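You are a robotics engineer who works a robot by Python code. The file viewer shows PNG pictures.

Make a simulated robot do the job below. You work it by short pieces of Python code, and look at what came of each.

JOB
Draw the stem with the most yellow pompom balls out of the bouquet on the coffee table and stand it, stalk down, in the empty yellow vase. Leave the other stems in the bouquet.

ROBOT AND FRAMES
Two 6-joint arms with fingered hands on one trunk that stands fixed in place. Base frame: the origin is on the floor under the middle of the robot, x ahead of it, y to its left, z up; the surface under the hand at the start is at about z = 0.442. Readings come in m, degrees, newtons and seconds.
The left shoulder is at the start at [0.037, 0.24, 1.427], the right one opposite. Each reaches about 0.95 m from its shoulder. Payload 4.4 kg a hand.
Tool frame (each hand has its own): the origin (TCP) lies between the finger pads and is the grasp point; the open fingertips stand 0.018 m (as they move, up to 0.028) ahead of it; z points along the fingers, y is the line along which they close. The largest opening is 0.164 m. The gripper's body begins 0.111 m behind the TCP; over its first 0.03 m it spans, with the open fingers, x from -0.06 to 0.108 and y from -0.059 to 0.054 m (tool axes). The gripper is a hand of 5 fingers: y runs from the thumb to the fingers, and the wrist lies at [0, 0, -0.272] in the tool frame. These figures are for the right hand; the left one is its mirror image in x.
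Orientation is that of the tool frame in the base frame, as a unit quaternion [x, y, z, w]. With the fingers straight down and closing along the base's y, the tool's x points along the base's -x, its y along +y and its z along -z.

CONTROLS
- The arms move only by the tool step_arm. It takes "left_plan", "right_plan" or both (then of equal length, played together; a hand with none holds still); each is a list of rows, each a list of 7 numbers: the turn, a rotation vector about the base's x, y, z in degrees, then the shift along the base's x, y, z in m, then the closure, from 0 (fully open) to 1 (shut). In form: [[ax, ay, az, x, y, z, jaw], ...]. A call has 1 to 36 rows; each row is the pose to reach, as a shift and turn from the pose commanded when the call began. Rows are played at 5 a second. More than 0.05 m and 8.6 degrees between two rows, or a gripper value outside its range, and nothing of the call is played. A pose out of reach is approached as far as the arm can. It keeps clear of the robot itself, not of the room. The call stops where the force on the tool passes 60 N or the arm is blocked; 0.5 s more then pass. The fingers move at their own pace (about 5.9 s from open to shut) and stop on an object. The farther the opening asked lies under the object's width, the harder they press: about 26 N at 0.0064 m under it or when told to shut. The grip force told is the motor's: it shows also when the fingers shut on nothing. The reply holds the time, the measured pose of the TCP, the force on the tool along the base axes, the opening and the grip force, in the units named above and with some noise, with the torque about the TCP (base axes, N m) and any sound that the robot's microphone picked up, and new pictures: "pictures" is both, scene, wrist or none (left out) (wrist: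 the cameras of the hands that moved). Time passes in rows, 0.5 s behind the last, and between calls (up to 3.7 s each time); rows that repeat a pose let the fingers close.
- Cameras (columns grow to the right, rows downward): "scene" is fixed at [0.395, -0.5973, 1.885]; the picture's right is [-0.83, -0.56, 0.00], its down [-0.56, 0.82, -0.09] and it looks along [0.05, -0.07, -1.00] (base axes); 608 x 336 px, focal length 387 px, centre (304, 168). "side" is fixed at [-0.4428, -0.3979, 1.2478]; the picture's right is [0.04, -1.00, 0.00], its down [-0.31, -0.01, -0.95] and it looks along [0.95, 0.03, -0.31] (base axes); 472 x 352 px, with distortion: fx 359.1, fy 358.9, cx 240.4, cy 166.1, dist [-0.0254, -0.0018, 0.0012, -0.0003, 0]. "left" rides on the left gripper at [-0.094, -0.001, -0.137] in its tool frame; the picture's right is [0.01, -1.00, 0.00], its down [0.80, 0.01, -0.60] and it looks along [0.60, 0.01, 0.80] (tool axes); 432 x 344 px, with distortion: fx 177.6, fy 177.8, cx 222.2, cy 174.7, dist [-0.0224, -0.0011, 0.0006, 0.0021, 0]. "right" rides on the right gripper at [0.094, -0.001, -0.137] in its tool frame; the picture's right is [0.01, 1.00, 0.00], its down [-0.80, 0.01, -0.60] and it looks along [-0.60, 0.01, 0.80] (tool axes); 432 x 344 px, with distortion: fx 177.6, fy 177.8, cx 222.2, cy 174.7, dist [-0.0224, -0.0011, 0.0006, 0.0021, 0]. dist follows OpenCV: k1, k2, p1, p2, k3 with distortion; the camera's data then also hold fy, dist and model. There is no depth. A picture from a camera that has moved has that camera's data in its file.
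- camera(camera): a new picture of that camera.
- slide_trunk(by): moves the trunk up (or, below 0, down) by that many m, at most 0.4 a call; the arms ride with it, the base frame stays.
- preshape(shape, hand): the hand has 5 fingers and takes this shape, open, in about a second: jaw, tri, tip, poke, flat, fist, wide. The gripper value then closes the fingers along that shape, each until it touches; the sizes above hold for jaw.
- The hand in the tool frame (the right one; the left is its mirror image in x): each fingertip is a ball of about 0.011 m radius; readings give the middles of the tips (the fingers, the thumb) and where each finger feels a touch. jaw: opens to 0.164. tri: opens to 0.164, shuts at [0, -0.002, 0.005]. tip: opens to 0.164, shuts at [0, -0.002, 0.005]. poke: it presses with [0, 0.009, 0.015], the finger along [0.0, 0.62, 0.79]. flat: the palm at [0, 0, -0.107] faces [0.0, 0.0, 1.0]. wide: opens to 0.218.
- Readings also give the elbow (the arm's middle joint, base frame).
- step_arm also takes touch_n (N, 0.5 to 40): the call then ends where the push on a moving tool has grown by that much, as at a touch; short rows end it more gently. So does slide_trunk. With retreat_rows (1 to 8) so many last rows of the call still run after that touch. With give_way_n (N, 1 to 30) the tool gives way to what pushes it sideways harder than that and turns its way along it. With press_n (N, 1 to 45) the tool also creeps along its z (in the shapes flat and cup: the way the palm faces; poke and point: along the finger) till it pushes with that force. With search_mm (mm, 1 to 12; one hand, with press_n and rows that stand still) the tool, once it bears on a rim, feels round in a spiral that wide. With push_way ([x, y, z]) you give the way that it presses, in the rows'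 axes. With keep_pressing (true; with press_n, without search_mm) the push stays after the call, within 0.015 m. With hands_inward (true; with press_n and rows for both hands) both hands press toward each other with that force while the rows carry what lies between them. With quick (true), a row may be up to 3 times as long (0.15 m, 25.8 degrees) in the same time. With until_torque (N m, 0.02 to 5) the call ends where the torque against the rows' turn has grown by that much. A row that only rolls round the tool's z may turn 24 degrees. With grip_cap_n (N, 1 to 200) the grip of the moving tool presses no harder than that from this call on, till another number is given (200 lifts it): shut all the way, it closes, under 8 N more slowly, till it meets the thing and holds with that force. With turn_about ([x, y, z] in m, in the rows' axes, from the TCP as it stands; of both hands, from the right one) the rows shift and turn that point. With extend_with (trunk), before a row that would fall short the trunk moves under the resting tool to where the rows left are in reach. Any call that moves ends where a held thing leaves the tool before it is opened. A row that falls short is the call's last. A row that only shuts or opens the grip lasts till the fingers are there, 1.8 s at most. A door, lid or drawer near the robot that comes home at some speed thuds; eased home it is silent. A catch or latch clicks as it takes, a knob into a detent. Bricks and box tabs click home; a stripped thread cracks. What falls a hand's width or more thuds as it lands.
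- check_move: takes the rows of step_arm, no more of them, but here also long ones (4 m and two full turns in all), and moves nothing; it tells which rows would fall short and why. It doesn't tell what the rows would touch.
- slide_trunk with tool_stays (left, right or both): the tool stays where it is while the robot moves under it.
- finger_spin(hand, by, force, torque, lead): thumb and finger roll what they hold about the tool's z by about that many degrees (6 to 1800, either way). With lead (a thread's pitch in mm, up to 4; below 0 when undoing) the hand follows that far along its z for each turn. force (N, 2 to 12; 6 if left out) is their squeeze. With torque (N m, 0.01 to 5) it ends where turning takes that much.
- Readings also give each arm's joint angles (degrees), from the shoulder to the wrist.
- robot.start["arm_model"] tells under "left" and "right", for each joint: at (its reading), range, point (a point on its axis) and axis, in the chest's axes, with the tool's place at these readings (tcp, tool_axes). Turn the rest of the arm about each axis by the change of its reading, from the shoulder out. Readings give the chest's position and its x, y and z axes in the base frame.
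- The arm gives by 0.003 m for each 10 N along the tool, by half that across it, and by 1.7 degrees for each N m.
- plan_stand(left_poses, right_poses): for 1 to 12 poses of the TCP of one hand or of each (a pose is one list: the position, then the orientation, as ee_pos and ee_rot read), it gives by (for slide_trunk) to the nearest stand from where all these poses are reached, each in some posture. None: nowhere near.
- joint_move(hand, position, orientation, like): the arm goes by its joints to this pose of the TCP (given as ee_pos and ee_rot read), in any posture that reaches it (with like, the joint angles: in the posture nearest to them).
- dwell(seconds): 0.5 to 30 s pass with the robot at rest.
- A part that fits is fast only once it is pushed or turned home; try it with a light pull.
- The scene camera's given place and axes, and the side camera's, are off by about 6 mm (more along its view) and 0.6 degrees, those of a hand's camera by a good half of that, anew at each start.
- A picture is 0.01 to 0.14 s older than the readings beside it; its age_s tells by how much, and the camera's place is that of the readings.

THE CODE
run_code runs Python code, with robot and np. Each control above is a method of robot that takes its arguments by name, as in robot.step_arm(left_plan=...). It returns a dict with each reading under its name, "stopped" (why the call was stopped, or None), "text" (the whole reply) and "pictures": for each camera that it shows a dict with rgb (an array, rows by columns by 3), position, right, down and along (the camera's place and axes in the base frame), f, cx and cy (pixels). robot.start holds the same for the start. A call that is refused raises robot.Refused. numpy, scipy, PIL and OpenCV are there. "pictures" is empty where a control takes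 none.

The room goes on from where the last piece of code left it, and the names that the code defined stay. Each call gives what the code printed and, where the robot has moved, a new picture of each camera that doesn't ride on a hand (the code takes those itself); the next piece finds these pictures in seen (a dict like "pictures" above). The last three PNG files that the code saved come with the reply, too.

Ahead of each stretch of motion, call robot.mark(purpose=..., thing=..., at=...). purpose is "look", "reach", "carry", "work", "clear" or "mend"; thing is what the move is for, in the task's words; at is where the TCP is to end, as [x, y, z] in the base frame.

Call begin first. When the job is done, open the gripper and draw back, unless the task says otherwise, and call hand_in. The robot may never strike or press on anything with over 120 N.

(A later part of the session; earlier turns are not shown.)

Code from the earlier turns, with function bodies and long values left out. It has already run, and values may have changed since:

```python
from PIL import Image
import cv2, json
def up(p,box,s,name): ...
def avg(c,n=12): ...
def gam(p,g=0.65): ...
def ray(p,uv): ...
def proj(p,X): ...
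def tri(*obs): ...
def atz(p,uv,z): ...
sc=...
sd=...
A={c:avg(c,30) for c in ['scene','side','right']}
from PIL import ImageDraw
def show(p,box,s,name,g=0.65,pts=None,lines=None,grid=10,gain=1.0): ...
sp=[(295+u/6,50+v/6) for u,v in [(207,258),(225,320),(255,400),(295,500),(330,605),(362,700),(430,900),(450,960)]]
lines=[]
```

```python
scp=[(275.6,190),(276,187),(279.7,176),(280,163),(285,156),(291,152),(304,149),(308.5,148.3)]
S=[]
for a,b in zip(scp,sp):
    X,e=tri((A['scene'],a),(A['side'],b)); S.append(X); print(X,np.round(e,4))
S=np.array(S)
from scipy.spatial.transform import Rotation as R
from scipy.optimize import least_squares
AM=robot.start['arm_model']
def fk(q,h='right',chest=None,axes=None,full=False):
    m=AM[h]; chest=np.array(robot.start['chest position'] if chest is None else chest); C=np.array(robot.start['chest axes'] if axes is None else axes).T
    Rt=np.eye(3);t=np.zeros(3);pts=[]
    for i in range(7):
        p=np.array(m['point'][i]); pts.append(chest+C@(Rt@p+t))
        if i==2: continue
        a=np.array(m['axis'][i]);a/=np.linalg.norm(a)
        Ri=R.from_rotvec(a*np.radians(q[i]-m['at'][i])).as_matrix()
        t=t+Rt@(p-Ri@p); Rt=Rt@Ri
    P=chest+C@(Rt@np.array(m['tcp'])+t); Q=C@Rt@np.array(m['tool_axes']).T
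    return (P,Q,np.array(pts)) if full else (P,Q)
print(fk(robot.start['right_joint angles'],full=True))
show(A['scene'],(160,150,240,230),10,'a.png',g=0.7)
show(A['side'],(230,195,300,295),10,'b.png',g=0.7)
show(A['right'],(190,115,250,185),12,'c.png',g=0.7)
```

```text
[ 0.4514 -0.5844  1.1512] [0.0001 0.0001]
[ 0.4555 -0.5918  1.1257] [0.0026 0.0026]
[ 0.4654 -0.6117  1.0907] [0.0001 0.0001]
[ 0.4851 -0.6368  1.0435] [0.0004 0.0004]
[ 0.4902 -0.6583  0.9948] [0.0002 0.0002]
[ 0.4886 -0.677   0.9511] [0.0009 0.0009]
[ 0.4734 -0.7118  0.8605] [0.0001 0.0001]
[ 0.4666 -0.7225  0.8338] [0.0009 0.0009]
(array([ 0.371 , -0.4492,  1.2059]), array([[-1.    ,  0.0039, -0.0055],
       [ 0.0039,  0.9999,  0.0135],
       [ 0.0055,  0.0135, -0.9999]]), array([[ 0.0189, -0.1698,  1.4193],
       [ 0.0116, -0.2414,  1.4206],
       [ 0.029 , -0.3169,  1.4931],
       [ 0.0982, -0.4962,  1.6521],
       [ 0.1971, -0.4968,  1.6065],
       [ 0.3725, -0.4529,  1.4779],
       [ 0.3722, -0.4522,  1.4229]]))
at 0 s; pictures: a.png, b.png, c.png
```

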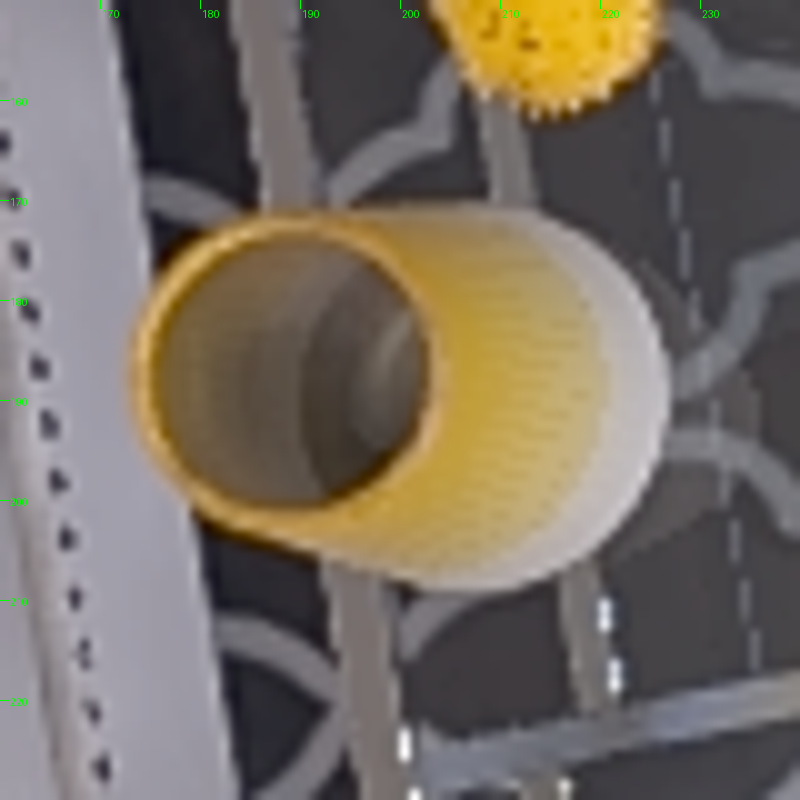

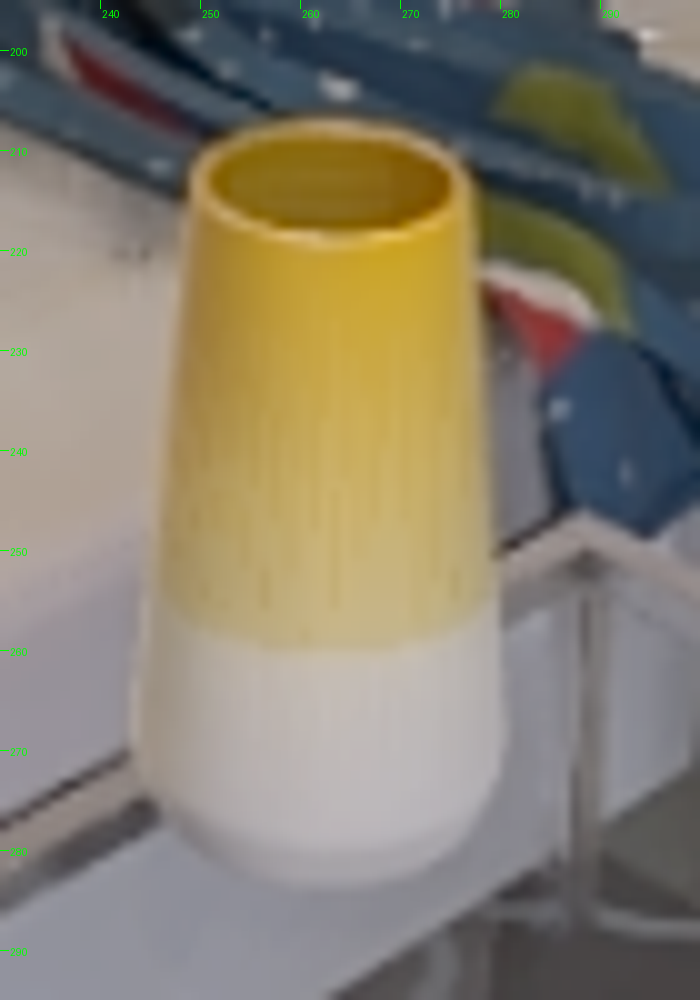

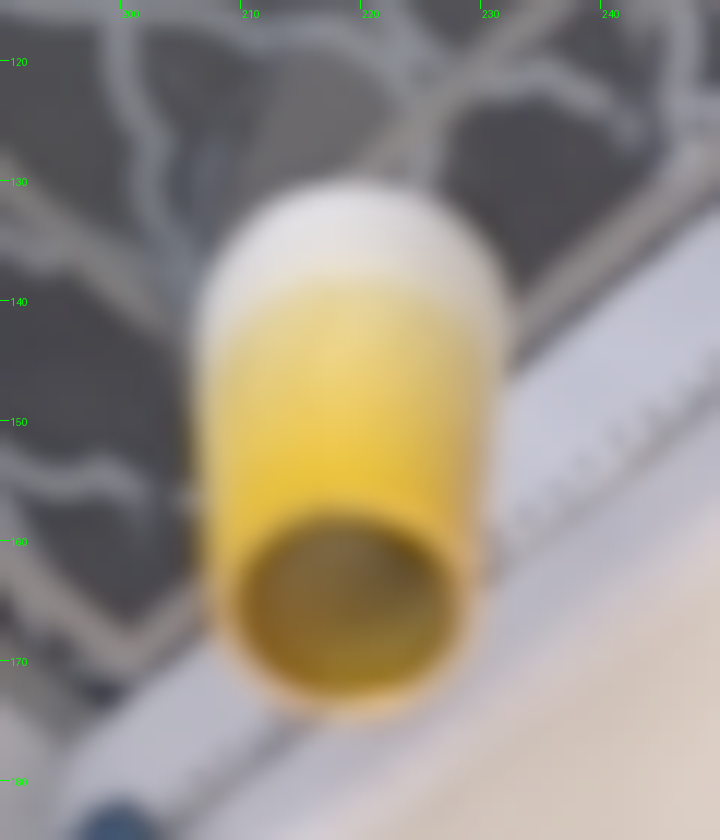

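```python
YV,e=tri((A['scene'],(188.7,186.7)),(A['side'],(263.1,212.9)),(A['right'],(218.9,165.3)));print(YV,e)
def unit(v): v=np.array(v,float); return v/np.linalg.norm(v)
q0=np.array(robot.start['right_joint angles'])
p0=np.array(robot.start['right_ee_pos']);R0=R.from_quat(robot.start['right_ee_rot']).as_matrix()
Pm,Qm=fk(q0); offt=Qm.T@(p0-Pm); print(offt)
idx=[0,1,3,4,5,6]; rng=np.array(AM['right']['range'])[idx]
def ik(P,Q,q,dz=0):
    ch=np.array(robot.start['chest position'])+[0,0,dz]
    def f(x):
        qq=np.zeros(7);qq[idx]=x;p,r=fk(qq,chest=ch)
        return np.r_[p-P,0.3*R.from_matrix(r@Q.T).as_rotvec()]
    s=least_squares(f,np.clip(np.array(q)[idx],rng[:,0]+.01,rng[:,1]-.01),bounds=(rng[:,0],rng[:,1]),x_scale=50)
    qq=np.zeros(7);qq[idx]=s.x;return qq,np.linalg.norm(s.fun)
def frame(d,yaw):
    x=unit(d);h=np.array([np.cos(np.radians(yaw)),np.sin(np.radians(yaw)),0]);z=unit(h-np.array([0,0,1])*(h@x)/x[2]);return np.stack([x,np.cross(z,x),z],1)
def slerp(Ra,Rb,t): return R.from_rotvec(t*R.from_matrix(Rb@Ra.T).as_rotvec()).as_matrix()@Ra
def rot_to(a,b):
    a=unit(a);b=unit(b);n=np.cross(a,b);return R.from_rotvec(unit(n)*np.arctan2(np.linalg.norm(n),a@b)).as_matrix()
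G=np.array([0.4615,-0.604,1.107]);dtop=unit([-0.206,0.402,0.892]);dall=unit([0.03,0.35,0.937])
for yaw in (15,0,-15,-30,-45):
    Rg=frame(dtop,yaw);Rv=rot_to(dall,[0,0,1])@Rg
    way=[(p0,R0),(G-0.1*Rg[:,2],Rg),(G,Rg),(G+0.36*dall,Rg),(np.r_[YV[:2],1.47],Rv),(np.r_[YV[:2],1.16],Rv)]
    q=q0;print('yaw',yaw,Rg[:,2])
    for (pa,Ra),(pb,Rb) in zip(way,way[1:]):
        em=0
        for t in np.linspace(0,1,11)[1:]:
            q,e=ik(pa+(pb-pa)*t,slerp(Ra,Rb,t),q);em=max(em,e)
        print('  ',q.round(0),round(em,4),fk(q,full=True)[2][3].round(2))
```

```text
[ 0.7077 -0.4373  0.7067] [np.float64(0.002246470702964608), np.float64(0.0006450047799331279), np.float64(0.00272138448299084)]
[ 0.0079  0.0246 -0.0118]
yaw 15 [0.9605 0.2574 0.1058]
   [  11.   54.    0.    2.  164. -104.  -61.] 0.0796 [ 0.11 -0.52  1.22]
   [ 20.  50.   0.   2. 164. -97. -63.] 0.0791 [ 0.16 -0.5   1.22]
   [  58.   72.    0.    2.  133. -105.  -29.] 0.2427 [ 0.23 -0.54  1.44]
   [ 71.  50.   0.   2. 134. -70. -22.] 0.2369 [ 0.33 -0.44  1.43]
   [ 45.  32.   0.   2. 164. -72. -56.] 0.1556 [ 0.3  -0.39  1.24]
yaw 0 [0.9744 0.     0.225 ]
   [  13.   51.    0.    2.  164. -100.  -65.] 0.1501 [ 0.12 -0.51  1.21]
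   [ 22.  49.   0.   2. 164. -91. -63.] 0.1481 [ 0.17 -0.5   1.22]
   [ 49.  66.   0.   2. 153. -99. -42.] 0.2887 [ 0.23 -0.53  1.38]
   [ 68.  43.   0.   2. 158. -58. -44.] 0.2837 [ 0.35 -0.41  1.39]
   [ 46.  32.   0.   2. 164. -65. -56.] 0.199 [ 0.3  -0.39  1.25]
yaw -15 [ 0.9146 -0.2451  0.3217]
   [ 14.  48.   0.   2. 164. -96. -67.] 0.2221 [ 0.13 -0.5   1.2 ]
   [ 24.  49.   0.   2. 164. -86. -63.] 0.2196 [ 0.18 -0.5   1.23]
   [ 48.  60.   0.   2. 164. -92. -55.] 0.3253 [ 0.25 -0.51  1.35]
   [ 71.  40.   0.   2. 164. -45. -53.] 0.3201 [ 0.36 -0.39  1.4 ]
   [ 48.  33.   0.   2. 164. -56. -55.] 0.2368 [ 0.31 -0.39  1.26]
yaw -30 [ 0.7969 -0.4601  0.3914]
   [ -26.   24.    0.   91. -128.  -52. -130.] 0.2 [-0.12 -0.38  1.12]
   [ -16.   32.    0.   87. -117.  -47. -135.] 0.0 [-0.05 -0.43  1.13]
   [ -21.   99.    0.  144.  -35.  -87. -172.] 0.0345 [ 0.02 -0.59  1.47]
   [   5.   87.    0.  125.  -10.  -53. -172.] 0.1657 [ 0.06 -0.59  1.41]
   [  19.   10.    0.   77.  -94.  -40. -167.] 0.1691 [ 0.17 -0.29  1.1 ]
yaw -45 [ 0.637  -0.637   0.4342]
   [ -66.  147.    0.  135.   -5. -102. -106.] 0.2362 [ 0.22 -0.48  1.57]
   [ -66.  147.    0.  125.   -5.  -97. -106.] 0.2318 [ 0.22 -0.48  1.57]
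   [ -37.  147.    0.  142.   -3. -115. -126.] 0.1742 [ 0.17 -0.45  1.66]
   [ -22.  147.    0.  121.    5.  -65. -118.] 0.1821 [ 0.12 -0.44  1.69]
   [-50. 147.   0. 121. -13. -69. -97.] 0.2796 [ 0.2  -0.46  1.62]
at 0 s; pictures: none, as the robot has not moved
```

```python
import time
m=AM['right'];PT=np.array(m['point']);AX=np.array(m['axis']);AT=np.array(m['at'])
AX[idx]/=np.linalg.norm(AX[idx],axis=1)[:,None]
CH=np.array(robot.start['chest position']);CC=np.array(robot.start['chest axes']).T
KS=[np.array([[0,-a[2],a[1]],[a[2],0,-a[0]],[-a[1],a[0],0]]) for a in AX];K2=[k@k for k in KS]
TA=np.array(m['tool_axes']).T;TC=np.array(m['tcp'])
def fkj(q):
    Rt=CC.copy();t=CH.copy();ps=[];ax=[]
    for i in idx:
        p=PT[i];ps.append(Rt@p+t);ax.append(Rt@AX[i])
        a=np.radians(q[i]-AT[i]);Ri=np.eye(3)+np.sin(a)*KS[i]+(1-np.cos(a))*K2[i]
        t=t+Rt@(p-Ri@p);Rt=Rt@Ri
    P=Rt@TC+t;ps=np.array(ps);ax=np.array(ax)
    return P,Rt@TA,np.vstack([np.cross(ax,P-ps).T,0.3*ax.T]),ps
def ik(P,Q,q,dz=0,n=40):
    q=np.array(q,float);P=P-np.array([0,0,dz])
    for k in range(n):
        p,r,J,_=fkj(q);e=np.r_[P-p,0.3*cv2.Rodrigues(Q@r.T)[0][:,0]]
        if np.linalg.norm(e)<2e-4:break
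        d=np.degrees(np.linalg.solve(J.T@J+1e-4*np.eye(6),J.T@e));d*=min(1,20/np.abs(d).max())
        q[idx]=np.clip(q[idx]+d,rng[:,0],rng[:,1])
    return q,np.linalg.norm(e)
def allik(P,Q,dz=0,n=25):
    out=[];rs=np.random.RandomState(0)
    for k in range(n):
        q=np.zeros(7);q[idx]=rs.uniform(rng[:,0],rng[:,1]);q,e=ik(P,Q,q,dz)
        if e<1e-3 and not any(np.abs(q-o).max()<3 for o in out):out.append(q)
    return out
def margin(q): return np.minimum(q[idx]-rng[:,0],rng[:,1]-q[idx]).min()
def follow(way,q,n=12):
    res=[]
    for (pa,Ra,za),(pb,Rb,zb) in zip(way,way[1:]):
        em=0;mm=999
        for t in np.linspace(0,1,n+1)[1:]:
            q,e=ik(pa+(pb-pa)*t,slerp(Ra,Rb,t),q,za+(zb-za)*t);em=max(em,e);mm=min(mm,margin(q))
        res.append((q.round(0),round(em,3),round(mm)))
    return res
t0=time.time()
for sg in (1,-1):
  for yaw in (30,15,0,-15,-30,-45):
    Rg=frame(sg*dtop,yaw);Rv=rot_to(dall,[0,0,1])@Rg
    way=[(G-0.1*Rg[:,2],Rg,0),(G,Rg,0),(G+0.36*dall,Rg,0),(np.r_[YV[:2],1.47],Rv,0),(np.r_[YV[:2],1.16],Rv,0)]
    for q in allik(*way[0]):
        res=follow(way,q)
        print(sg,yaw,q.round(0),[(float(r[1]),r[2]) for r in res])
        if max(r[1] for r in res)<0.003:
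            for r in res: print('       ',r[0])
print(time.time()-t0)
```

```text
1 30 [-19.  65.   0.  51.  -2.  77. 124.] [(0.0, 39), (0.13, 10), (0.108, 0), (0.548, 0)]
1 15 [-32.  61.   0.  72.  20.  61. 105.] [(0.0, 35), (0.162, 6), (0.136, 0), (0.571, 0)]
1 15 [ -32.   61.    0.   72. -160.  -61.  -75.] [(0.022, 0), (0.162, 4), (0.136, 0), (1.129, 0)]
1 0 [ -34.   50.    0.   84. -145.  -52.  -96.] [(0.0, 18), (0.106, 8), (0.267, 0), (0.261, 0)]
1 0 [-34.  50.   0.  84.  35.  52.  84.] [(0.0, 33), (0.106, 8), (0.091, 0), (0.07, 0)]
1 -15 [ -32.   37.    0.   90. -134.  -49. -115.] [(0.0, 30), (0.049, 2), (0.598, 0), (0.0, 7)]
1 -15 [-32.  37.   0.  90.  46.  49.  65.] [(0.0, 35), (0.049, 2), (0.204, 0), (0.5, 0)]
1 -30 [ -26.   24.    0.   91. -128.  -52. -130.] [(0.0, 37), (0.16, 0), (0.286, 0), (0.254, 0)]
1 -30 [-26.  24.   0.  91.  52.  52.  50.] [(0.0, 41), (0.0, 1), (0.0, 3), (0.0, 28)]
        [-16.  32.   0.  87.  63.  47.  45.]
        [ -8.  64.   0. 143. 138.  71. -23.]
        [ 37.  24.   0. 105. 139.  59. -43.]
        [19. 10.  0. 77. 86. 40. 13.]
1 -45 [ -18.   14.    0.   87. -124.  -59. -141.] [(0.0, 26), (0.276, 0), (0.298, 0), (0.224, 0)]
1 -45 [-18.  14.   0.  87.  56.  59.  39.] [(0.0, 38), (0.0, 6), (0.0, 8), (0.0, 29)]
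        [-10.  25.   0.  85.  69.  56.  34.]
        [  4.  32.   0. 138. 123.  65. -45.]
        [ 44.  16.   0.  95. 121.  67. -38.]
        [27.  6.  0. 68. 85. 56. 12.]
-1 30 [-19.  65.   0.  51.  -2.  77. -56.] [(0.0, 39), (0.126, 10), (0.104, 0), (0.548, 0)]
-1 15 [ -32.   61.    0.   72. -160.  -61.  105.] [(0.022, 0), (0.162, 4), (0.136, 19), (0.276, 0)]
-1 15 [-32.  61.   0.  72.  20.  61. -75.] [(0.0, 35), (0.162, 6), (0.136, 0), (0.571, 0)]
-1 0 [ -34.   50.    0.   84. -145.  -52.   84.] [(0.0, 18), (0.106, 8), (0.091, 10), (0.0, 27)]
-1 0 [-34.  50.   0.  84.  35.  52. -96.] [(0.0, 33), (0.106, 8), (0.193, 0), (0.234, 0)]
-1 -15 [ -32.   37.    0.   90. -134.  -49.   65.] [(0.0, 30), (0.049, 2), (0.572, 0), (0.156, 0)]
-1 -15 [ -32.   37.    0.   90.   46.   49. -115.] [(0.0, 35), (0.049, 2), (0.204, 0), (0.5, 0)]
-1 -30 [ -26.   24.    0.   91. -128.  -52.   50.] [(0.0, 37), (0.0, 1), (0.0, 3), (0.0, 33)]
        [ -16.   32.    0.   87. -117.  -47.   45.]
        [ -8.  64.   0. 143. -42. -71. -23.]
        [ 37.  24.   0. 105. -41. -59. -43.]
        [ 19.  10.   0.  77. -94. -40.  13.]
-1 -30 [ -26.   24.    0.   91.   52.   52. -130.] [(0.0, 37), (0.159, 0), (0.285, 0), (0.254, 0)]
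-1 -45 [ -18.   14.    0.   87. -124.  -59.   39.] [(0.0, 38), (0.0, 6), (0.0, 8), (0.0, 29)]
        [ -10.   25.    0.   85. -111.  -56.   34.]
        [  4.  32.   0. 138. -57. -65. -45.]
        [ 44.  16.   0.  95. -59. -67. -38.]
        [ 27.   6.   0.  68. -95. -56.  12.]
-1 -45 [ -18.   14.    0.   87.   56.   59. -141.] [(0.0, 26), (0.276, 0), (0.298, 0), (0.224, 0)]
3.4003846645355225
at 0 s; pictures: none, as the robot has not moved
```

```python
def curve3d(pa,uvs,pb,poly):
    poly=np.array(poly,float);T=np.linspace(0,len(poly)-1,300);pp=np.stack([np.interp(T,range(len(poly)),poly[:,k]) for k in (0,1)],1)
    rb=np.array([ray(pb,b)[1] for b in pp]);out=[]
    for uv in uvs:
        o,v=ray(pa,uv);n=unit(np.cross(v,pb['position']-o));k=np.argmin(np.abs(rb@n));out.append(tri((pa,uv),(pb,pp[k]))[0])
    return np.array(out)
SA=curve3d(A['side'],[(295+u/6,50+v/6) for u,v in [(215,78),(252,200),(270,275),(312,420),(365,585),(410,735),(450,865),(470,930)]],A['scene'],[(199,117.5),(216,118.7),(245,123.4),(276,129.3),(298,134.5),(312,138)])
print(SA)
BC=np.array([(0.448,-0.583,1.194),(0.42,-0.538,1.152),(0.489,-0.593,1.064),(0.499,-0.627,1.073),(0.478,-0.632,1.02),(0.49,-0.631,0.966),(0.468,-0.674,0.987),(0.533,-0.692,0.937),(0.467,-0.674,0.92),(0.446,-0.691,0.912),(0.518,-0.707,0.859)])
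BO=np.array([(0.658,-0.651,1.204),(0.585,-0.583,1.174),(0.649,-0.729,1.079),(0.667,-0.801,1.068),(0.596,-0.753,1.058),(0.605,-0.731,1.032),(0.57,-0.753,0.962)])
show(A['right'],(60,70,190,240),7,'a.png',pts=np.vstack([BC,BO]),lines=[S,SA])
HP=np.array([[x,y,z] for x in (-0.05,0,0.05) for y,z in ((0.095,0.01),(0.08,-0.05),(0.05,-0.11),(-0.05,-0.12),(0,-0.2))]+[[0,-0.1,0.005],[0,-0.08,-0.05],[0.1,0,-0.137],[0,0,-0.27]])
for yaw,back in ((-35,0.10),(-35,0.14),(-45,0.12)):
    Rg=frame(dtop,yaw);Pp=G-back*Rg[:,2]
    q1,e=ik(Pp,Rg,[-26,24,0,91,52,52,50]);print(yaw,back,Pp,q1.round(0))
    for t in np.linspace(0,1,11):
        p,r,_,ps=fkj(q0+(q1-q0)*t);H=p+HP@r.T
        print('   ',p.round(3),r[:,2].round(2),np.linalg.norm(H[:,None]-np.vstack([BC,BO])[None],axis=2).min().round(3))
Rg=frame(dtop,-35);Pp=G-0.12*Rg[:,2]
r=robot.check_move(right_plan=[list(np.degrees(R.from_matrix(Rg@R0.T).as_rotvec()))+list(Pp-p0)+[0]]);print(r)
```

```text
[[ 0.6228 -0.6178  1.2171]
 [ 0.6104 -0.6367  1.1615]
 [ 0.6039 -0.6465  1.1269]
 [ 0.5848 -0.6678  1.0607]
 [ 0.5585 -0.6929  0.9864]
 [ 0.5354 -0.7145  0.919 ]
 [ 0.5135 -0.733   0.8616]
 [ 0.5025 -0.7421  0.8331]]
-35 0.1 [ 0.3867 -0.5516  1.0661] [-24.  21.   0.  90.  54.  54.  46.]
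    [ 0.371 -0.449  1.206] [-0.01  0.01 -1.  ] 0.07
    [ 0.428 -0.464  1.184] [ 0.25  0.12 -0.96] 0.026
    [ 0.477 -0.482  1.172] [ 0.48  0.19 -0.86] 0.036
    [ 0.514 -0.505  1.165] [ 0.68  0.21 -0.7 ] 0.034
    [ 0.535 -0.532  1.159] [ 0.84  0.17 -0.52] 0.031
    [ 0.541 -0.56   1.152] [ 0.94  0.1  -0.32] 0.022
    [ 0.53  -0.583  1.14 ] [ 0.99 -0.02 -0.13] 0.025
    [ 0.506 -0.597  1.124] [ 0.99 -0.15  0.04] 0.023
    [ 0.472 -0.598  1.104] [ 0.94 -0.28  0.19] 0.045
    [ 0.431 -0.583  1.084] [ 0.86 -0.41  0.31] 0.078
    [ 0.387 -0.552  1.066] [ 0.75 -0.52  0.41] 0.12
-35 0.14 [ 0.3568 -0.5307  1.0498] [-27.  17.   0.  90.  48.  56.  49.]
    [ 0.371 -0.449  1.206] [-0.01  0.01 -1.  ] 0.07
    [ 0.428 -0.465  1.181] [ 0.25  0.12 -0.96] 0.027
    [ 0.475 -0.485  1.165] [ 0.48  0.18 -0.86] 0.033
    [ 0.509 -0.51   1.155] [ 0.68  0.2  -0.7 ] 0.036
    [ 0.528 -0.537  1.145] [ 0.84  0.16 -0.52] 0.026
    [ 0.529 -0.563  1.135] [ 0.94  0.08 -0.32] 0.027
    [ 0.514 -0.584  1.12 ] [ 0.99 -0.03 -0.13] 0.035
    [ 0.485 -0.594  1.102] [ 0.99 -0.16  0.04] 0.015
    [ 0.447 -0.59   1.083] [ 0.94 -0.3   0.18] 0.042
    [ 0.403 -0.569  1.064] [ 0.85 -0.42  0.31] 0.097
    [ 0.357 -0.531  1.05 ] [ 0.75 -0.52  0.41] 0.14
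-45 0.12 [ 0.3851 -0.5276  1.0549] [-20.  12.   0.  87.  53.  60.  40.]
    [ 0.371 -0.449  1.206] [-0.01  0.01 -1.  ] 0.07
    [ 0.434 -0.463  1.186] [ 0.27  0.13 -0.95] 0.024
    [ 0.487 -0.483  1.177] [ 0.52  0.2  -0.83] 0.032
    [ 0.526 -0.508  1.173] [ 0.73  0.21 -0.65] 0.043
    [ 0.548 -0.538  1.169] [ 0.88  0.16 -0.44] 0.023
    [ 0.551 -0.568  1.161] [ 0.97  0.06 -0.23] 0.017
    [ 0.537 -0.591  1.146] [ 1.   -0.07 -0.04] 0.024
    [ 0.51  -0.602  1.125] [ 0.96 -0.23  0.13] 0.018
    [ 0.472 -0.596  1.1  ] [ 0.89 -0.38  0.26] 0.041
    [ 0.429 -0.571  1.075] [ 0.77 -0.52  0.36] 0.087
    [ 0.385 -0.528  1.055] [ 0.64 -0.64  0.43] 0.121
{'stopped': None, 'text': 'right hand would fall short: row 1 (row 1: joint 2 at its end (1 is at the shoulder); short by 0.189 m and 161.0 degrees; another posture of the arm reaches the last pose; with extend_with the robot looks for a place from which the rows are in reach)\nright fingertips at the last pose, as now bent (base frame): [[0.312, -0.601, 1.115], [0.318, -0.613, 1.089], [0.324, -0.624, 1.064], [0.33, -0.636, 1.039], [0.438, -0.475, 1.039]]', 'right hand would fall short': 'row 1 (row 1: joint 2 at its end (1 is at the shoulder); short by 0.189 m and 161.0 degrees; another posture of the arm reaches the last pose; with extend_with the robot looks for a place from which the rows are in reach)', 'right fingertips at the last pose, as now bent (base frame)': [[0.312, -0.601, 1.115], [0.318, -0.613, 1.089], [0.324, -0.624, 1.064], [0.33, -0.636, 1.039], [0.438, -0.475, 1.039]], 'pictures': {}}
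at 0 s; pictures: scene, side, a.png
```

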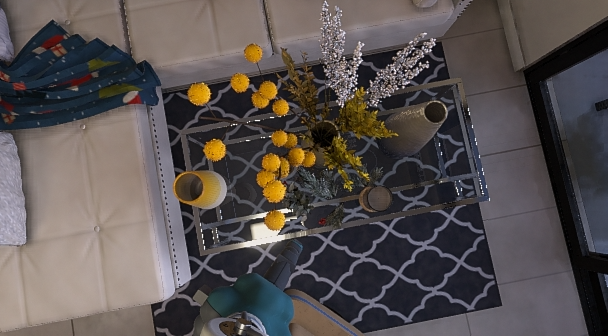

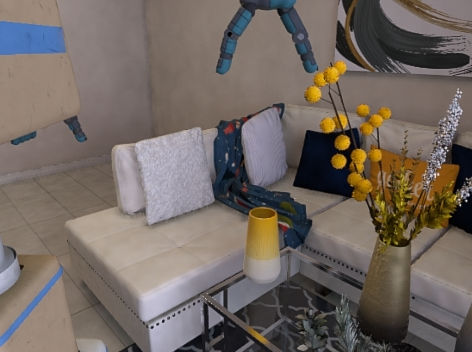

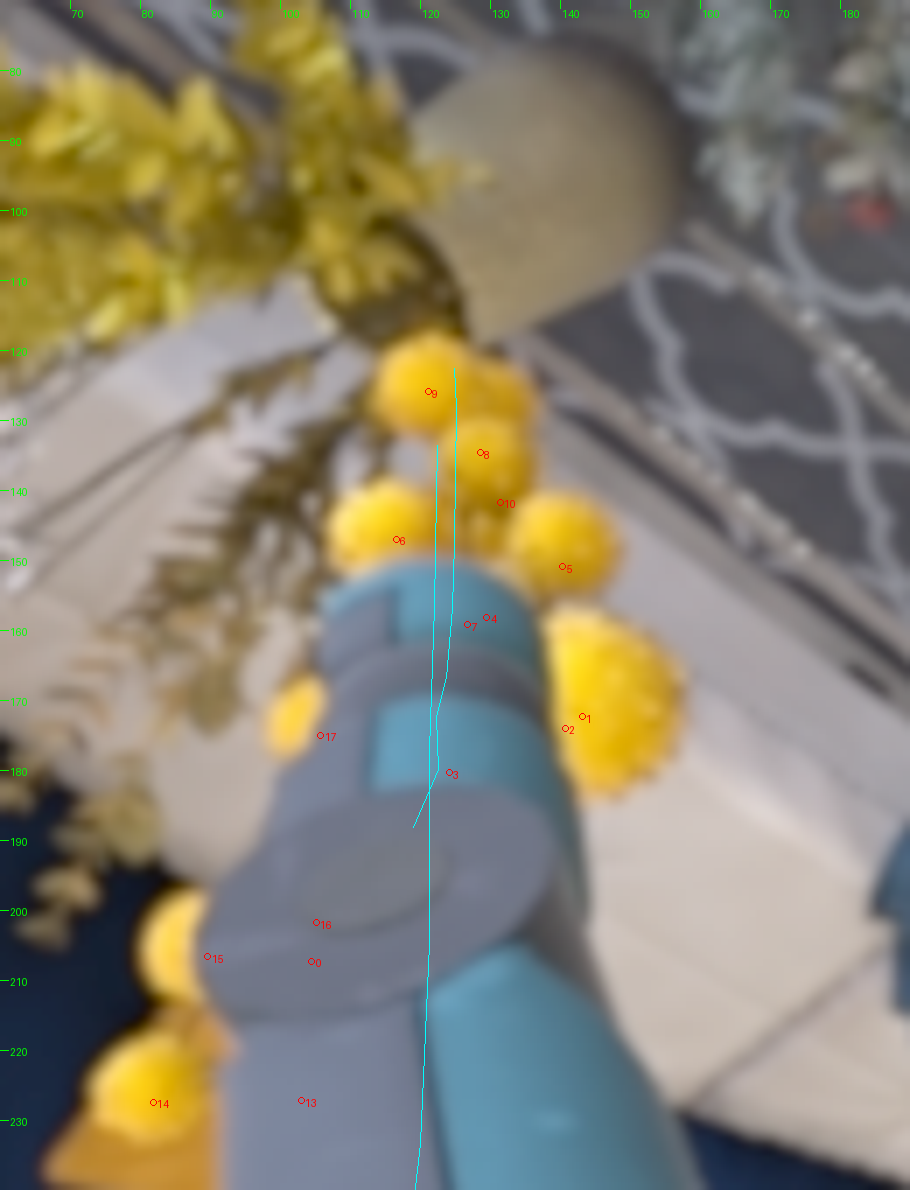

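```python
C0=np.array(robot.start['chest axes']).T;C0=R.from_matrix(C0).as_matrix()
CH=C0@np.array(robot.start['chest position']);CC=C0@C0
print(fkj(q0)[0],p0,np.degrees(R.from_matrix(fkj(q0)[1]@R0.T).as_rotvec()))
Rg=frame(dtop,-38);Pp=G-0.10*Rg[:,2]-0.012*Rg[:,0]
q1,e=ik(Pp,Rg,[-26,24,0,91,52,52,50]);print(q1,e,Pp)
BA=np.vstack([BC,BO])
def hand_pts(w):
    h=w/2+0.011
    return np.array([[x,y,z] for x in (-0.043,0,0.043) for y,z in ((h,0.007),(0.5*h+0.035,-0.03),(0.3*h+0.045,-0.065),(0.05,-0.11),(-0.045,-0.12),(0,-0.2))]+[[0,-h,0.005],[0,-0.5*h-0.035,-0.03],[0,-0.3*h-0.045,-0.065],[0.1,0,-0.137],[0,0,-0.27]])
TT=np.linspace(0,1,25)
def qpath(x,T):
    Q=q0+np.outer(T,q1-q0);Q[:,idx]+=np.outer(np.sin(np.pi*T),x[:6])+np.outer(np.sin(2*np.pi*T),x[6:]);return Q
def cost(x,pr=False):
    Q=qpath(x,TT);F=[fkj(q) for q in Q];P=np.array([f[0] for f in F])
    cl=np.array([np.linalg.norm((f[0]+hand_pts(0.164-0.09*t)@f[1].T)[:,None]-BA[None],axis=2).min() for f,t in zip(F,TT)])
    dr=np.array([cv2.Rodrigues(b[1]@a[1].T)[0][:,0] for a,b in zip(F,F[1:])])
    if pr:
        for q,f,c in zip(Q,F,cl):print(q.round(0),f[0].round(3),f[1][:,2].round(2),f[3][2].round(2),f[3][4].round(2),round(c,3))
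    return np.r_[np.diff(P,axis=0).ravel()*10,dr.ravel(),np.radians(np.diff(Q,axis=0)).ravel()*0.8,np.maximum(0,0.085-cl)*15,[max(0,8-margin(q))*0.05 for q in Q]]
xs=least_squares(cost,np.zeros(12),x_scale=10).x;_=cost(xs,True)
def rows_from(poses,pc,Rc): return [list(np.degrees(R.from_matrix(r@Rc.T).as_rotvec()))+list(p-pc)+[float(j)] for p,r,j in poses]
def ease(n,a=0.2):
    t=(np.arange(n)+0.5)/n;v=np.minimum(1,np.minimum(t,1-t)/a);return np.cumsum(v)/v.sum()
def maxstep(rows):
    a=np.vstack([np.zeros(7),rows]);r=R.from_rotvec(np.radians(a[:,:3]));return np.degrees((r[1:]*r[:-1].inv()).magnitude()).max(),np.linalg.norm(np.diff(a[:,3:6],axis=0),axis=1).max(),np.linalg.norm(np.diff(a[:,:3],axis=0),axis=1).max()
T=ease(28)
dp0=p0-fkj(q0)[0]
poses=[(fkj(q)[0]+dp0*(1-t),R.from_matrix(fkj(q)[1]).as_matrix(),0.58*min(1,(i+1)/20)) for i,(q,t) in enumerate(zip(qpath(xs,T),T))]
rows1=rows_from(poses,p0,R0);print(maxstep(rows1))
Rv=rot_to(dall,[0,0,1])@Rg
ex=[(G,Rg,1),(G+0.36*dall,Rg,1),(np.r_[YV[:2],1.47],Rv,1),(np.r_[YV[:2],1.16],Rv,1)]
print(robot.check_move(right_plan=rows1+rows_from(ex,p0,R0))['text'])
```

```text
[ 0.3646 -0.4251  1.2166] [ 0.3633 -0.4248  1.2181] [-0.0215  0.1266  0.1224]
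[-19.024   20.6159   0.      82.0515  55.0707  56.8695  48.0383] 8.264061479339075e-05 [ 0.3924 -0.5529  1.0545]
[-20. 135.   0. 114. 128. -55. -76.] [ 0.365 -0.425  1.217] [-0.   -0.01 -1.  ] [ 0.09 -0.46  1.66] [ 0.36 -0.42  1.49] 0.084
[-17. 131.   0. 116. 124. -51. -71.] [ 0.387 -0.414  1.219] [ 0.11  0.04 -0.99] [ 0.08 -0.48  1.65] [ 0.36 -0.42  1.49] 0.076
[-15. 127.   0. 117. 121. -47. -67.] [ 0.41  -0.4    1.224] [ 0.22  0.08 -0.97] [ 0.07 -0.49  1.63] [ 0.35 -0.42  1.49] 0.078
[-12. 123.   0. 118. 117. -44. -62.] [ 0.432 -0.385  1.23 ] [ 0.32  0.14 -0.94] [ 0.06 -0.51  1.62] [ 0.35 -0.42  1.49] 0.09
[-10. 119.   0. 119. 114. -40. -57.] [ 0.453 -0.369  1.238] [ 0.41  0.2  -0.89] [ 0.05 -0.52  1.59] [ 0.34 -0.42  1.48] 0.109
[ -9. 114.   0. 120. 111. -36. -51.] [ 0.473 -0.354  1.246] [ 0.5   0.27 -0.83] [ 0.04 -0.53  1.57] [ 0.34 -0.43  1.47] 0.131
[ -8. 109.   0. 120. 108. -32. -46.] [ 0.49  -0.341  1.254] [ 0.57  0.33 -0.75] [ 0.04 -0.55  1.54] [ 0.34 -0.43  1.46] 0.153
[ -8. 104.   0. 120. 106. -28. -41.] [ 0.507 -0.332  1.26 ] [ 0.64  0.38 -0.67] [ 0.04 -0.56  1.51] [ 0.33 -0.44  1.44] 0.168
[ -8.  99.   0. 120. 103. -24. -35.] [ 0.521 -0.329  1.264] [ 0.7   0.42 -0.58] [ 0.03 -0.56  1.48] [ 0.33 -0.44  1.42] 0.174
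[ -9.  93.   0. 119. 101. -20. -29.] [ 0.534 -0.332  1.264] [ 0.76  0.44 -0.48] [ 0.03 -0.57  1.45] [ 0.33 -0.45  1.39] 0.175
[-10.  87.   0. 117.  99. -15. -23.] [ 0.544 -0.343  1.26 ] [ 0.81  0.44 -0.39] [ 0.02 -0.57  1.41] [ 0.32 -0.46  1.36] 0.155
[-12.  82.   0. 116.  97. -11. -18.] [ 0.551 -0.361  1.25 ] [ 0.86  0.41 -0.3 ] [ 0.01 -0.57  1.38] [ 0.32 -0.47  1.33] 0.128
[-14.  76.   0. 114.  95.  -6. -12.] [ 0.555 -0.385  1.236] [ 0.91  0.35 -0.22] [-0.01 -0.56  1.34] [ 0.31 -0.48  1.29] 0.099
[-16.  70.   0. 112.  93.  -1.  -6.] [ 0.554 -0.414  1.216] [ 0.95  0.27 -0.15] [-0.02 -0.55  1.31] [ 0.29 -0.49  1.26] 0.071
[-18.  64.   0. 109.  90.   4.  -0.] [ 0.547 -0.446  1.192] [ 0.98  0.18 -0.09] [-0.04 -0.53  1.28] [ 0.28 -0.49  1.22] 0.054
[-20.  58.   0. 107.  88.   9.   5.] [ 0.535 -0.478  1.167] [ 1.    0.07 -0.04] [-0.06 -0.52  1.25] [ 0.26 -0.5   1.18] 0.038
[-21.  53.   0. 104.  85.  14.  11.] [ 0.518 -0.509  1.141] [ 1.   -0.05 -0.  ] [-0.07 -0.5   1.23] [ 0.25 -0.5   1.14] 0.029
[-22.  48.   0. 101.  82.  19.  16.] [ 0.498 -0.535  1.116] [ 0.99 -0.16  0.04] [-0.08 -0.48  1.2 ] [ 0.23 -0.49  1.11] 0.035
[-23.  43.   0.  98.  79.  24.  21.] [ 0.477 -0.556  1.095] [ 0.96 -0.26  0.07] [-0.09 -0.46  1.19] [ 0.22 -0.49  1.08] 0.033
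[-23.  39.   0.  96.  76.  30.  26.] [ 0.457 -0.571  1.078] [ 0.93 -0.35  0.12] [-0.1  -0.44  1.17] [ 0.2  -0.48  1.05] 0.051
[-23.  35.   0.  93.  72.  35.  31.] [ 0.438 -0.58   1.066] [ 0.89 -0.42  0.17] [-0.1  -0.42  1.15] [ 0.2  -0.46  1.02] 0.062
[-23.  31.   0.  90.  68.  40.  35.] [ 0.423 -0.582  1.059] [ 0.85 -0.48  0.22] [-0.1  -0.4   1.14] [ 0.19 -0.45  1.  ] 0.065
[-22.  27.   0.  87.  64.  46.  40.] [ 0.41  -0.578  1.055] [ 0.8  -0.52  0.29] [-0.09 -0.38  1.13] [ 0.19 -0.44  0.98] 0.072
[-20.  24.   0.  85.  59.  51.  44.] [ 0.4   -0.568  1.054] [ 0.76 -0.55  0.35] [-0.09 -0.36  1.12] [ 0.19 -0.42  0.96] 0.082
[-19.  21.   0.  82.  55.  57.  48.] [ 0.392 -0.553  1.055] [ 0.72 -0.56  0.42] [-0.08 -0.34  1.1 ] [ 0.2  -0.4   0.94] 0.087
(np.float64(12.866150471732265), np.float64(0.04634366739040925), np.float64(354.1242512847804))
right hand would fall short: row 11, 12, 13, 18, 19, 20, 21, 22, 23, 24, 25, 26, 27, 28, 29, 30, 31, 32 (row 11: joint 4 at its end (1 is at the shoulder); short by 0.009 m and 6.0 degrees; another posture of the arm reaches the last pose; with extend_with the robot looks for a place from which the rows are in reach)
right fingertips at the last pose, as now bent (base frame): [[0.643, -0.511, 1.191], [0.65, -0.513, 1.163], [0.656, -0.515, 1.136], [0.663, -0.517, 1.108], [0.777, -0.373, 1.17]]
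at 0 s; pictures: scene, side
```

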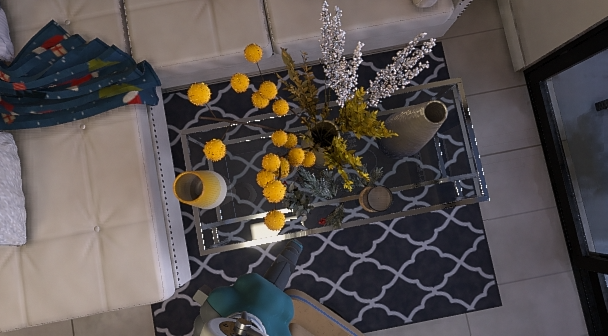

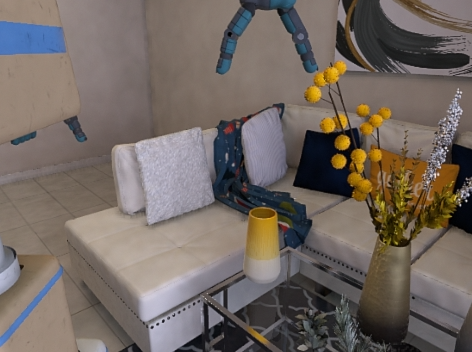

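```python
HO=hand_pts(0.164)
def jm_cost(x,pr=False):
    qe=np.zeros(7);qe[idx]=x;F=[fkj(q0+(qe-q0)*t) for t in TT];P=np.array([f[0] for f in F])
    cl=np.array([np.linalg.norm((f[0]+np.vstack([HO,[[0,0,0],[0,0,-0.06],[0,0.05,0],[0,-.05,0]]])@f[1].T)[:,None]-BA[None],axis=2).min() for f in F])
    u=unit(P[-1]-P[0]);dev=np.linalg.norm(np.cross(P-P[0],u),axis=1).max()
    L=np.linalg.norm(np.diff(P,axis=0),axis=1).sum()
    er=cv2.Rodrigues(F[-1][1]@Rg.T)[0][:,0]
    if pr:
        for f,c in list(zip(F,cl))[::2]:print(f[0].round(3),f[1][:,2].round(2),f[3][2].round(2),f[3][4].round(2),round(c,3))
        print('dev',dev,'L',L,'rot',np.degrees(np.linalg.norm(er)),qe.round(1))
    return np.r_[(P[-1]-(G-0.13*Rg[:,2]))*3,er*0.5,np.maximum(0,0.075-cl)*40,max(0,dev-0.15)*20,L*1.5,max(0,P[-1,2]-0.02-P[:,2].min())*20]
for x0 in ([-38,15,95,20,50,70],[-30,20,105,10,40,70],[-25,30,110,30,40,70]):
    s=least_squares(jm_cost,np.array(x0,float),x_scale=10);print(s.cost);jm_cost(s.x,True)
```

```text
0.19519836425647577
[ 0.365 -0.425  1.217] [-0.   -0.01 -1.  ] [ 0.09 -0.46  1.66] [ 0.36 -0.42  1.49] 0.084
[ 0.372 -0.414  1.177] [ 0.09  0.13 -0.99] [ 0.08 -0.5   1.62] [ 0.35 -0.45  1.45] 0.072
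[ 0.378 -0.4    1.144] [ 0.19  0.25 -0.95] [ 0.06 -0.53  1.58] [ 0.33 -0.47  1.4 ] 0.094
[ 0.383 -0.386  1.117] [ 0.3   0.35 -0.89] [ 0.03 -0.55  1.53] [ 0.3  -0.48  1.36] 0.095
[ 0.389 -0.372  1.097] [ 0.41  0.42 -0.81] [ 0.   -0.56  1.48] [ 0.28 -0.49  1.32] 0.098
[ 0.394 -0.362  1.083] [ 0.54  0.46 -0.71] [-0.03 -0.57  1.43] [ 0.25 -0.49  1.28] 0.117
[ 0.397 -0.356  1.075] [ 0.65  0.45 -0.6 ] [-0.06 -0.56  1.39] [ 0.22 -0.48  1.24] 0.108
[ 0.398 -0.356  1.072] [ 0.77  0.41 -0.49] [-0.1  -0.54  1.35] [ 0.19 -0.47  1.21] 0.103
[ 0.396 -0.363  1.073] [ 0.86  0.33 -0.38] [-0.13 -0.52  1.31] [ 0.16 -0.45  1.18] 0.097
[ 0.389 -0.375  1.075] [ 0.94  0.21 -0.28] [-0.16 -0.49  1.27] [ 0.13 -0.43  1.15] 0.088
[ 0.376 -0.393  1.079] [ 0.98  0.05 -0.19] [-0.2  -0.45  1.25] [ 0.11 -0.41  1.13] 0.075
[ 0.355 -0.415  1.083] [ 0.98 -0.12 -0.12] [-0.22 -0.4   1.22] [ 0.09 -0.38  1.12] 0.075
[ 0.326 -0.438  1.087] [ 0.95 -0.31 -0.06] [-0.24 -0.35  1.21] [ 0.07 -0.35  1.1 ] 0.113
dev 0.10938620992225984 L 0.2777063659621491 rot 35.19289399337384 [-48.2  27.1   0.  126.2  90.8  22.   21.7]
0.2866800440808808
[ 0.365 -0.425  1.217] [-0.   -0.01 -1.  ] [ 0.09 -0.46  1.66] [ 0.36 -0.42  1.49] 0.084
[ 0.356 -0.447  1.178] [ 0.03 -0.01 -1.  ] [ 0.07 -0.5   1.62] [ 0.35 -0.44  1.45] 0.085
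[ 0.35  -0.462  1.14 ] [ 0.08 -0.01 -1.  ] [ 0.05 -0.53  1.58] [ 0.33 -0.46  1.41] 0.095
[ 0.347 -0.469  1.103] [ 0.14 -0.01 -0.99] [ 0.03 -0.55  1.53] [ 0.31 -0.47  1.37] 0.108
[ 0.346 -0.47   1.069] [ 0.22 -0.01 -0.98] [ 0.01 -0.56  1.47] [ 0.29 -0.47  1.33] 0.086
[ 0.349 -0.467  1.039] [ 0.3  -0.01 -0.95] [-0.02 -0.57  1.42] [ 0.27 -0.46  1.3 ] 0.075
[ 0.353 -0.459  1.016] [ 0.39 -0.02 -0.92] [-0.05 -0.56  1.37] [ 0.25 -0.45  1.27] 0.075
[ 0.358 -0.451  0.999] [ 0.48 -0.05 -0.87] [-0.07 -0.54  1.32] [ 0.23 -0.44  1.24] 0.082
[ 0.364 -0.442  0.989] [ 0.57 -0.09 -0.82] [-0.1  -0.52  1.28] [ 0.21 -0.42  1.21] 0.095
[ 0.368 -0.435  0.986] [ 0.64 -0.14 -0.75] [-0.12 -0.49  1.23] [ 0.19 -0.4   1.19] 0.115
[ 0.369 -0.431  0.99 ] [ 0.7  -0.22 -0.68] [-0.14 -0.44  1.2 ] [ 0.18 -0.37  1.17] 0.113
[ 0.367 -0.431  0.999] [ 0.73 -0.31 -0.6 ] [-0.16 -0.4   1.17] [ 0.17 -0.35  1.16] 0.094
[ 0.358 -0.435  1.013] [ 0.74 -0.42 -0.53] [-0.17 -0.35  1.14] [ 0.16 -0.32  1.16] 0.092
dev 0.04195428411144549 L 0.28788904141730537 rot 59.46099855438016 [-33.8  23.4   0.  132.4 -16.1 -51.9 110.3]
0.1944576293181331
[ 0.365 -0.425  1.217] [-0.   -0.01 -1.  ] [ 0.09 -0.46  1.66] [ 0.36 -0.42  1.49] 0.084
[ 0.371 -0.414  1.177] [ 0.09  0.13 -0.99] [ 0.08 -0.5   1.62] [ 0.35 -0.45  1.45] 0.073
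[ 0.377 -0.4    1.144] [ 0.19  0.25 -0.95] [ 0.06 -0.53  1.58] [ 0.33 -0.47  1.4 ] 0.094
[ 0.383 -0.385  1.117] [ 0.29  0.35 -0.89] [ 0.03 -0.55  1.53] [ 0.3  -0.48  1.36] 0.095
[ 0.388 -0.372  1.097] [ 0.41  0.42 -0.81] [ 0.   -0.56  1.48] [ 0.28 -0.49  1.32] 0.098
[ 0.393 -0.362  1.084] [ 0.53  0.46 -0.71] [-0.03 -0.57  1.44] [ 0.25 -0.49  1.28] 0.118
[ 0.396 -0.357  1.076] [ 0.65  0.45 -0.61] [-0.06 -0.56  1.39] [ 0.22 -0.48  1.24] 0.108
[ 0.397 -0.357  1.072] [ 0.76  0.41 -0.5 ] [-0.1  -0.55  1.35] [ 0.19 -0.47  1.21] 0.103
[ 0.395 -0.364  1.072] [ 0.86  0.33 -0.39] [-0.13 -0.52  1.31] [ 0.16 -0.45  1.18] 0.097
[ 0.387 -0.377  1.074] [ 0.93  0.21 -0.29] [-0.16 -0.49  1.28] [ 0.13 -0.43  1.15] 0.087
[ 0.374 -0.395  1.077] [ 0.98  0.06 -0.21] [-0.19 -0.45  1.25] [ 0.11 -0.41  1.13] 0.075
[ 0.353 -0.417  1.08 ] [ 0.98 -0.12 -0.14] [-0.22 -0.41  1.23] [ 0.09 -0.38  1.12] 0.075
[ 0.324 -0.441  1.084] [ 0.95 -0.31 -0.08] [-0.24 -0.36  1.21] [ 0.07 -0.36  1.11] 0.113
dev 0.11017431950275551 L 0.2788165766294078 rot 35.770106676860884 [-48.7  28.4   0.  126.2  92.7  22.1  19.2]
at 0 s; pictures: none, as the robot has not moved
```

```python
qe=np.array([-47.5,26.5,0,125,89,24,23.]);Pe,Re,_,_=fkj(qe);Re=R.from_matrix(Re).as_matrix()
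_=jm_cost(qe[idx],True)
def st(r):
    print('stopped:',r['stopped']);print('\n'.join(l for l in r['text'].split('\n') if not l.startswith('left_')))
robot.mark(purpose='reach',thing='stem with the most yellow pompom balls',at=G.tolist())
r=robot.preshape(shape='tri',hand='right');print(r['right_fingertips'])
r=robot.joint_move(hand='right',position=Pe.tolist(),orientation=R.from_matrix(Re).as_quat().tolist(),like=qe.tolist());st(r)
W1=avg('right',8)
show(W1,(0,0,432,344),3,'a.png',g=0.8,pts=BC,grid=20)
```

```text
[ 0.365 -0.425  1.217] [-0.   -0.01 -1.  ] [ 0.09 -0.46  1.66] [ 0.36 -0.42  1.49] 0.084
[ 0.373 -0.415  1.178] [ 0.09  0.13 -0.99] [ 0.08 -0.5   1.62] [ 0.35 -0.45  1.45] 0.071
[ 0.381 -0.402  1.145] [ 0.2   0.24 -0.95] [ 0.06 -0.53  1.58] [ 0.33 -0.47  1.4 ] 0.091
[ 0.388 -0.389  1.118] [ 0.31  0.34 -0.89] [ 0.03 -0.55  1.53] [ 0.3  -0.48  1.36] 0.093
[ 0.395 -0.376  1.099] [ 0.43  0.41 -0.8 ] [ 0.   -0.56  1.48] [ 0.28 -0.49  1.32] 0.094
[ 0.4   -0.367  1.085] [ 0.56  0.44 -0.7 ] [-0.03 -0.57  1.43] [ 0.25 -0.49  1.28] 0.112
[ 0.404 -0.363  1.078] [ 0.68  0.44 -0.59] [-0.06 -0.56  1.39] [ 0.22 -0.48  1.24] 0.101
[ 0.405 -0.365  1.074] [ 0.79  0.39 -0.48] [-0.1  -0.54  1.34] [ 0.19 -0.47  1.21] 0.094
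[ 0.402 -0.372  1.074] [ 0.88  0.3  -0.37] [-0.13 -0.52  1.3 ] [ 0.16 -0.45  1.17] 0.087
[ 0.394 -0.386  1.077] [ 0.95  0.18 -0.27] [-0.16 -0.49  1.27] [ 0.14 -0.43  1.15] 0.077
[ 0.38  -0.404  1.08 ] [ 0.98  0.02 -0.17] [-0.19 -0.45  1.24] [ 0.11 -0.41  1.13] 0.065
[ 0.357 -0.426  1.084] [ 0.98 -0.16 -0.1 ] [-0.22 -0.4   1.22] [ 0.09 -0.38  1.11] 0.071
[ 0.326 -0.449  1.087] [ 0.94 -0.35 -0.04] [-0.24 -0.35  1.2 ] [ 0.07 -0.35  1.1 ] 0.117
dev 0.11410976316468464 L 0.2808360279277141 rot 32.99229960860703 [-47.5  26.5   0.  125.   89.   24.   23. ]
[[0.0424, 0.0934, 0.0077], [0.0145, 0.0931, 0.0075], [-0.014, 0.0931, 0.007], [-0.0426, 0.0936, 0.0077], [0.0003, -0.0964, 0.0043]]
stopped: None
time: 6.0
right_ee_pos: [0.3243, -0.4496, 1.0899]
right_ee_rot: [0.714, -0.087, 0.675, 0.163]
right_contact_force: [-0.1, 0.1, 0.8]
right_wrist_torque: [0.0, -0.02, 0.01]
right_grip_width: 0.1639
right_finger_force: 0.0
right_shape: tri
right_fingertips: [[0.0424, 0.0934, 0.0077], [0.0145, 0.0931, 0.0075], [-0.014, 0.0931, 0.007], [-0.0426, 0.0936, 0.0077], [0.0003, -0.0964, 0.0043]]
right_joint angles: [-47.2, 25.9, 0.0, 124.8, 89.0, 23.9, 22.2]
right_elbow: [-0.2324, -0.3674, 1.1944]
trunk travel left (down, up): [-0.671, 0.07]
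chest position: [-0.0116, 0.0302, 1.4199]
chest axes: [[1.0, 0.0001, 0.0076], [0.0, 0.9998, -0.0205], [-0.0076, 0.0205, 0.9998]]
at 6 s; pictures: scene, side, a.png
```

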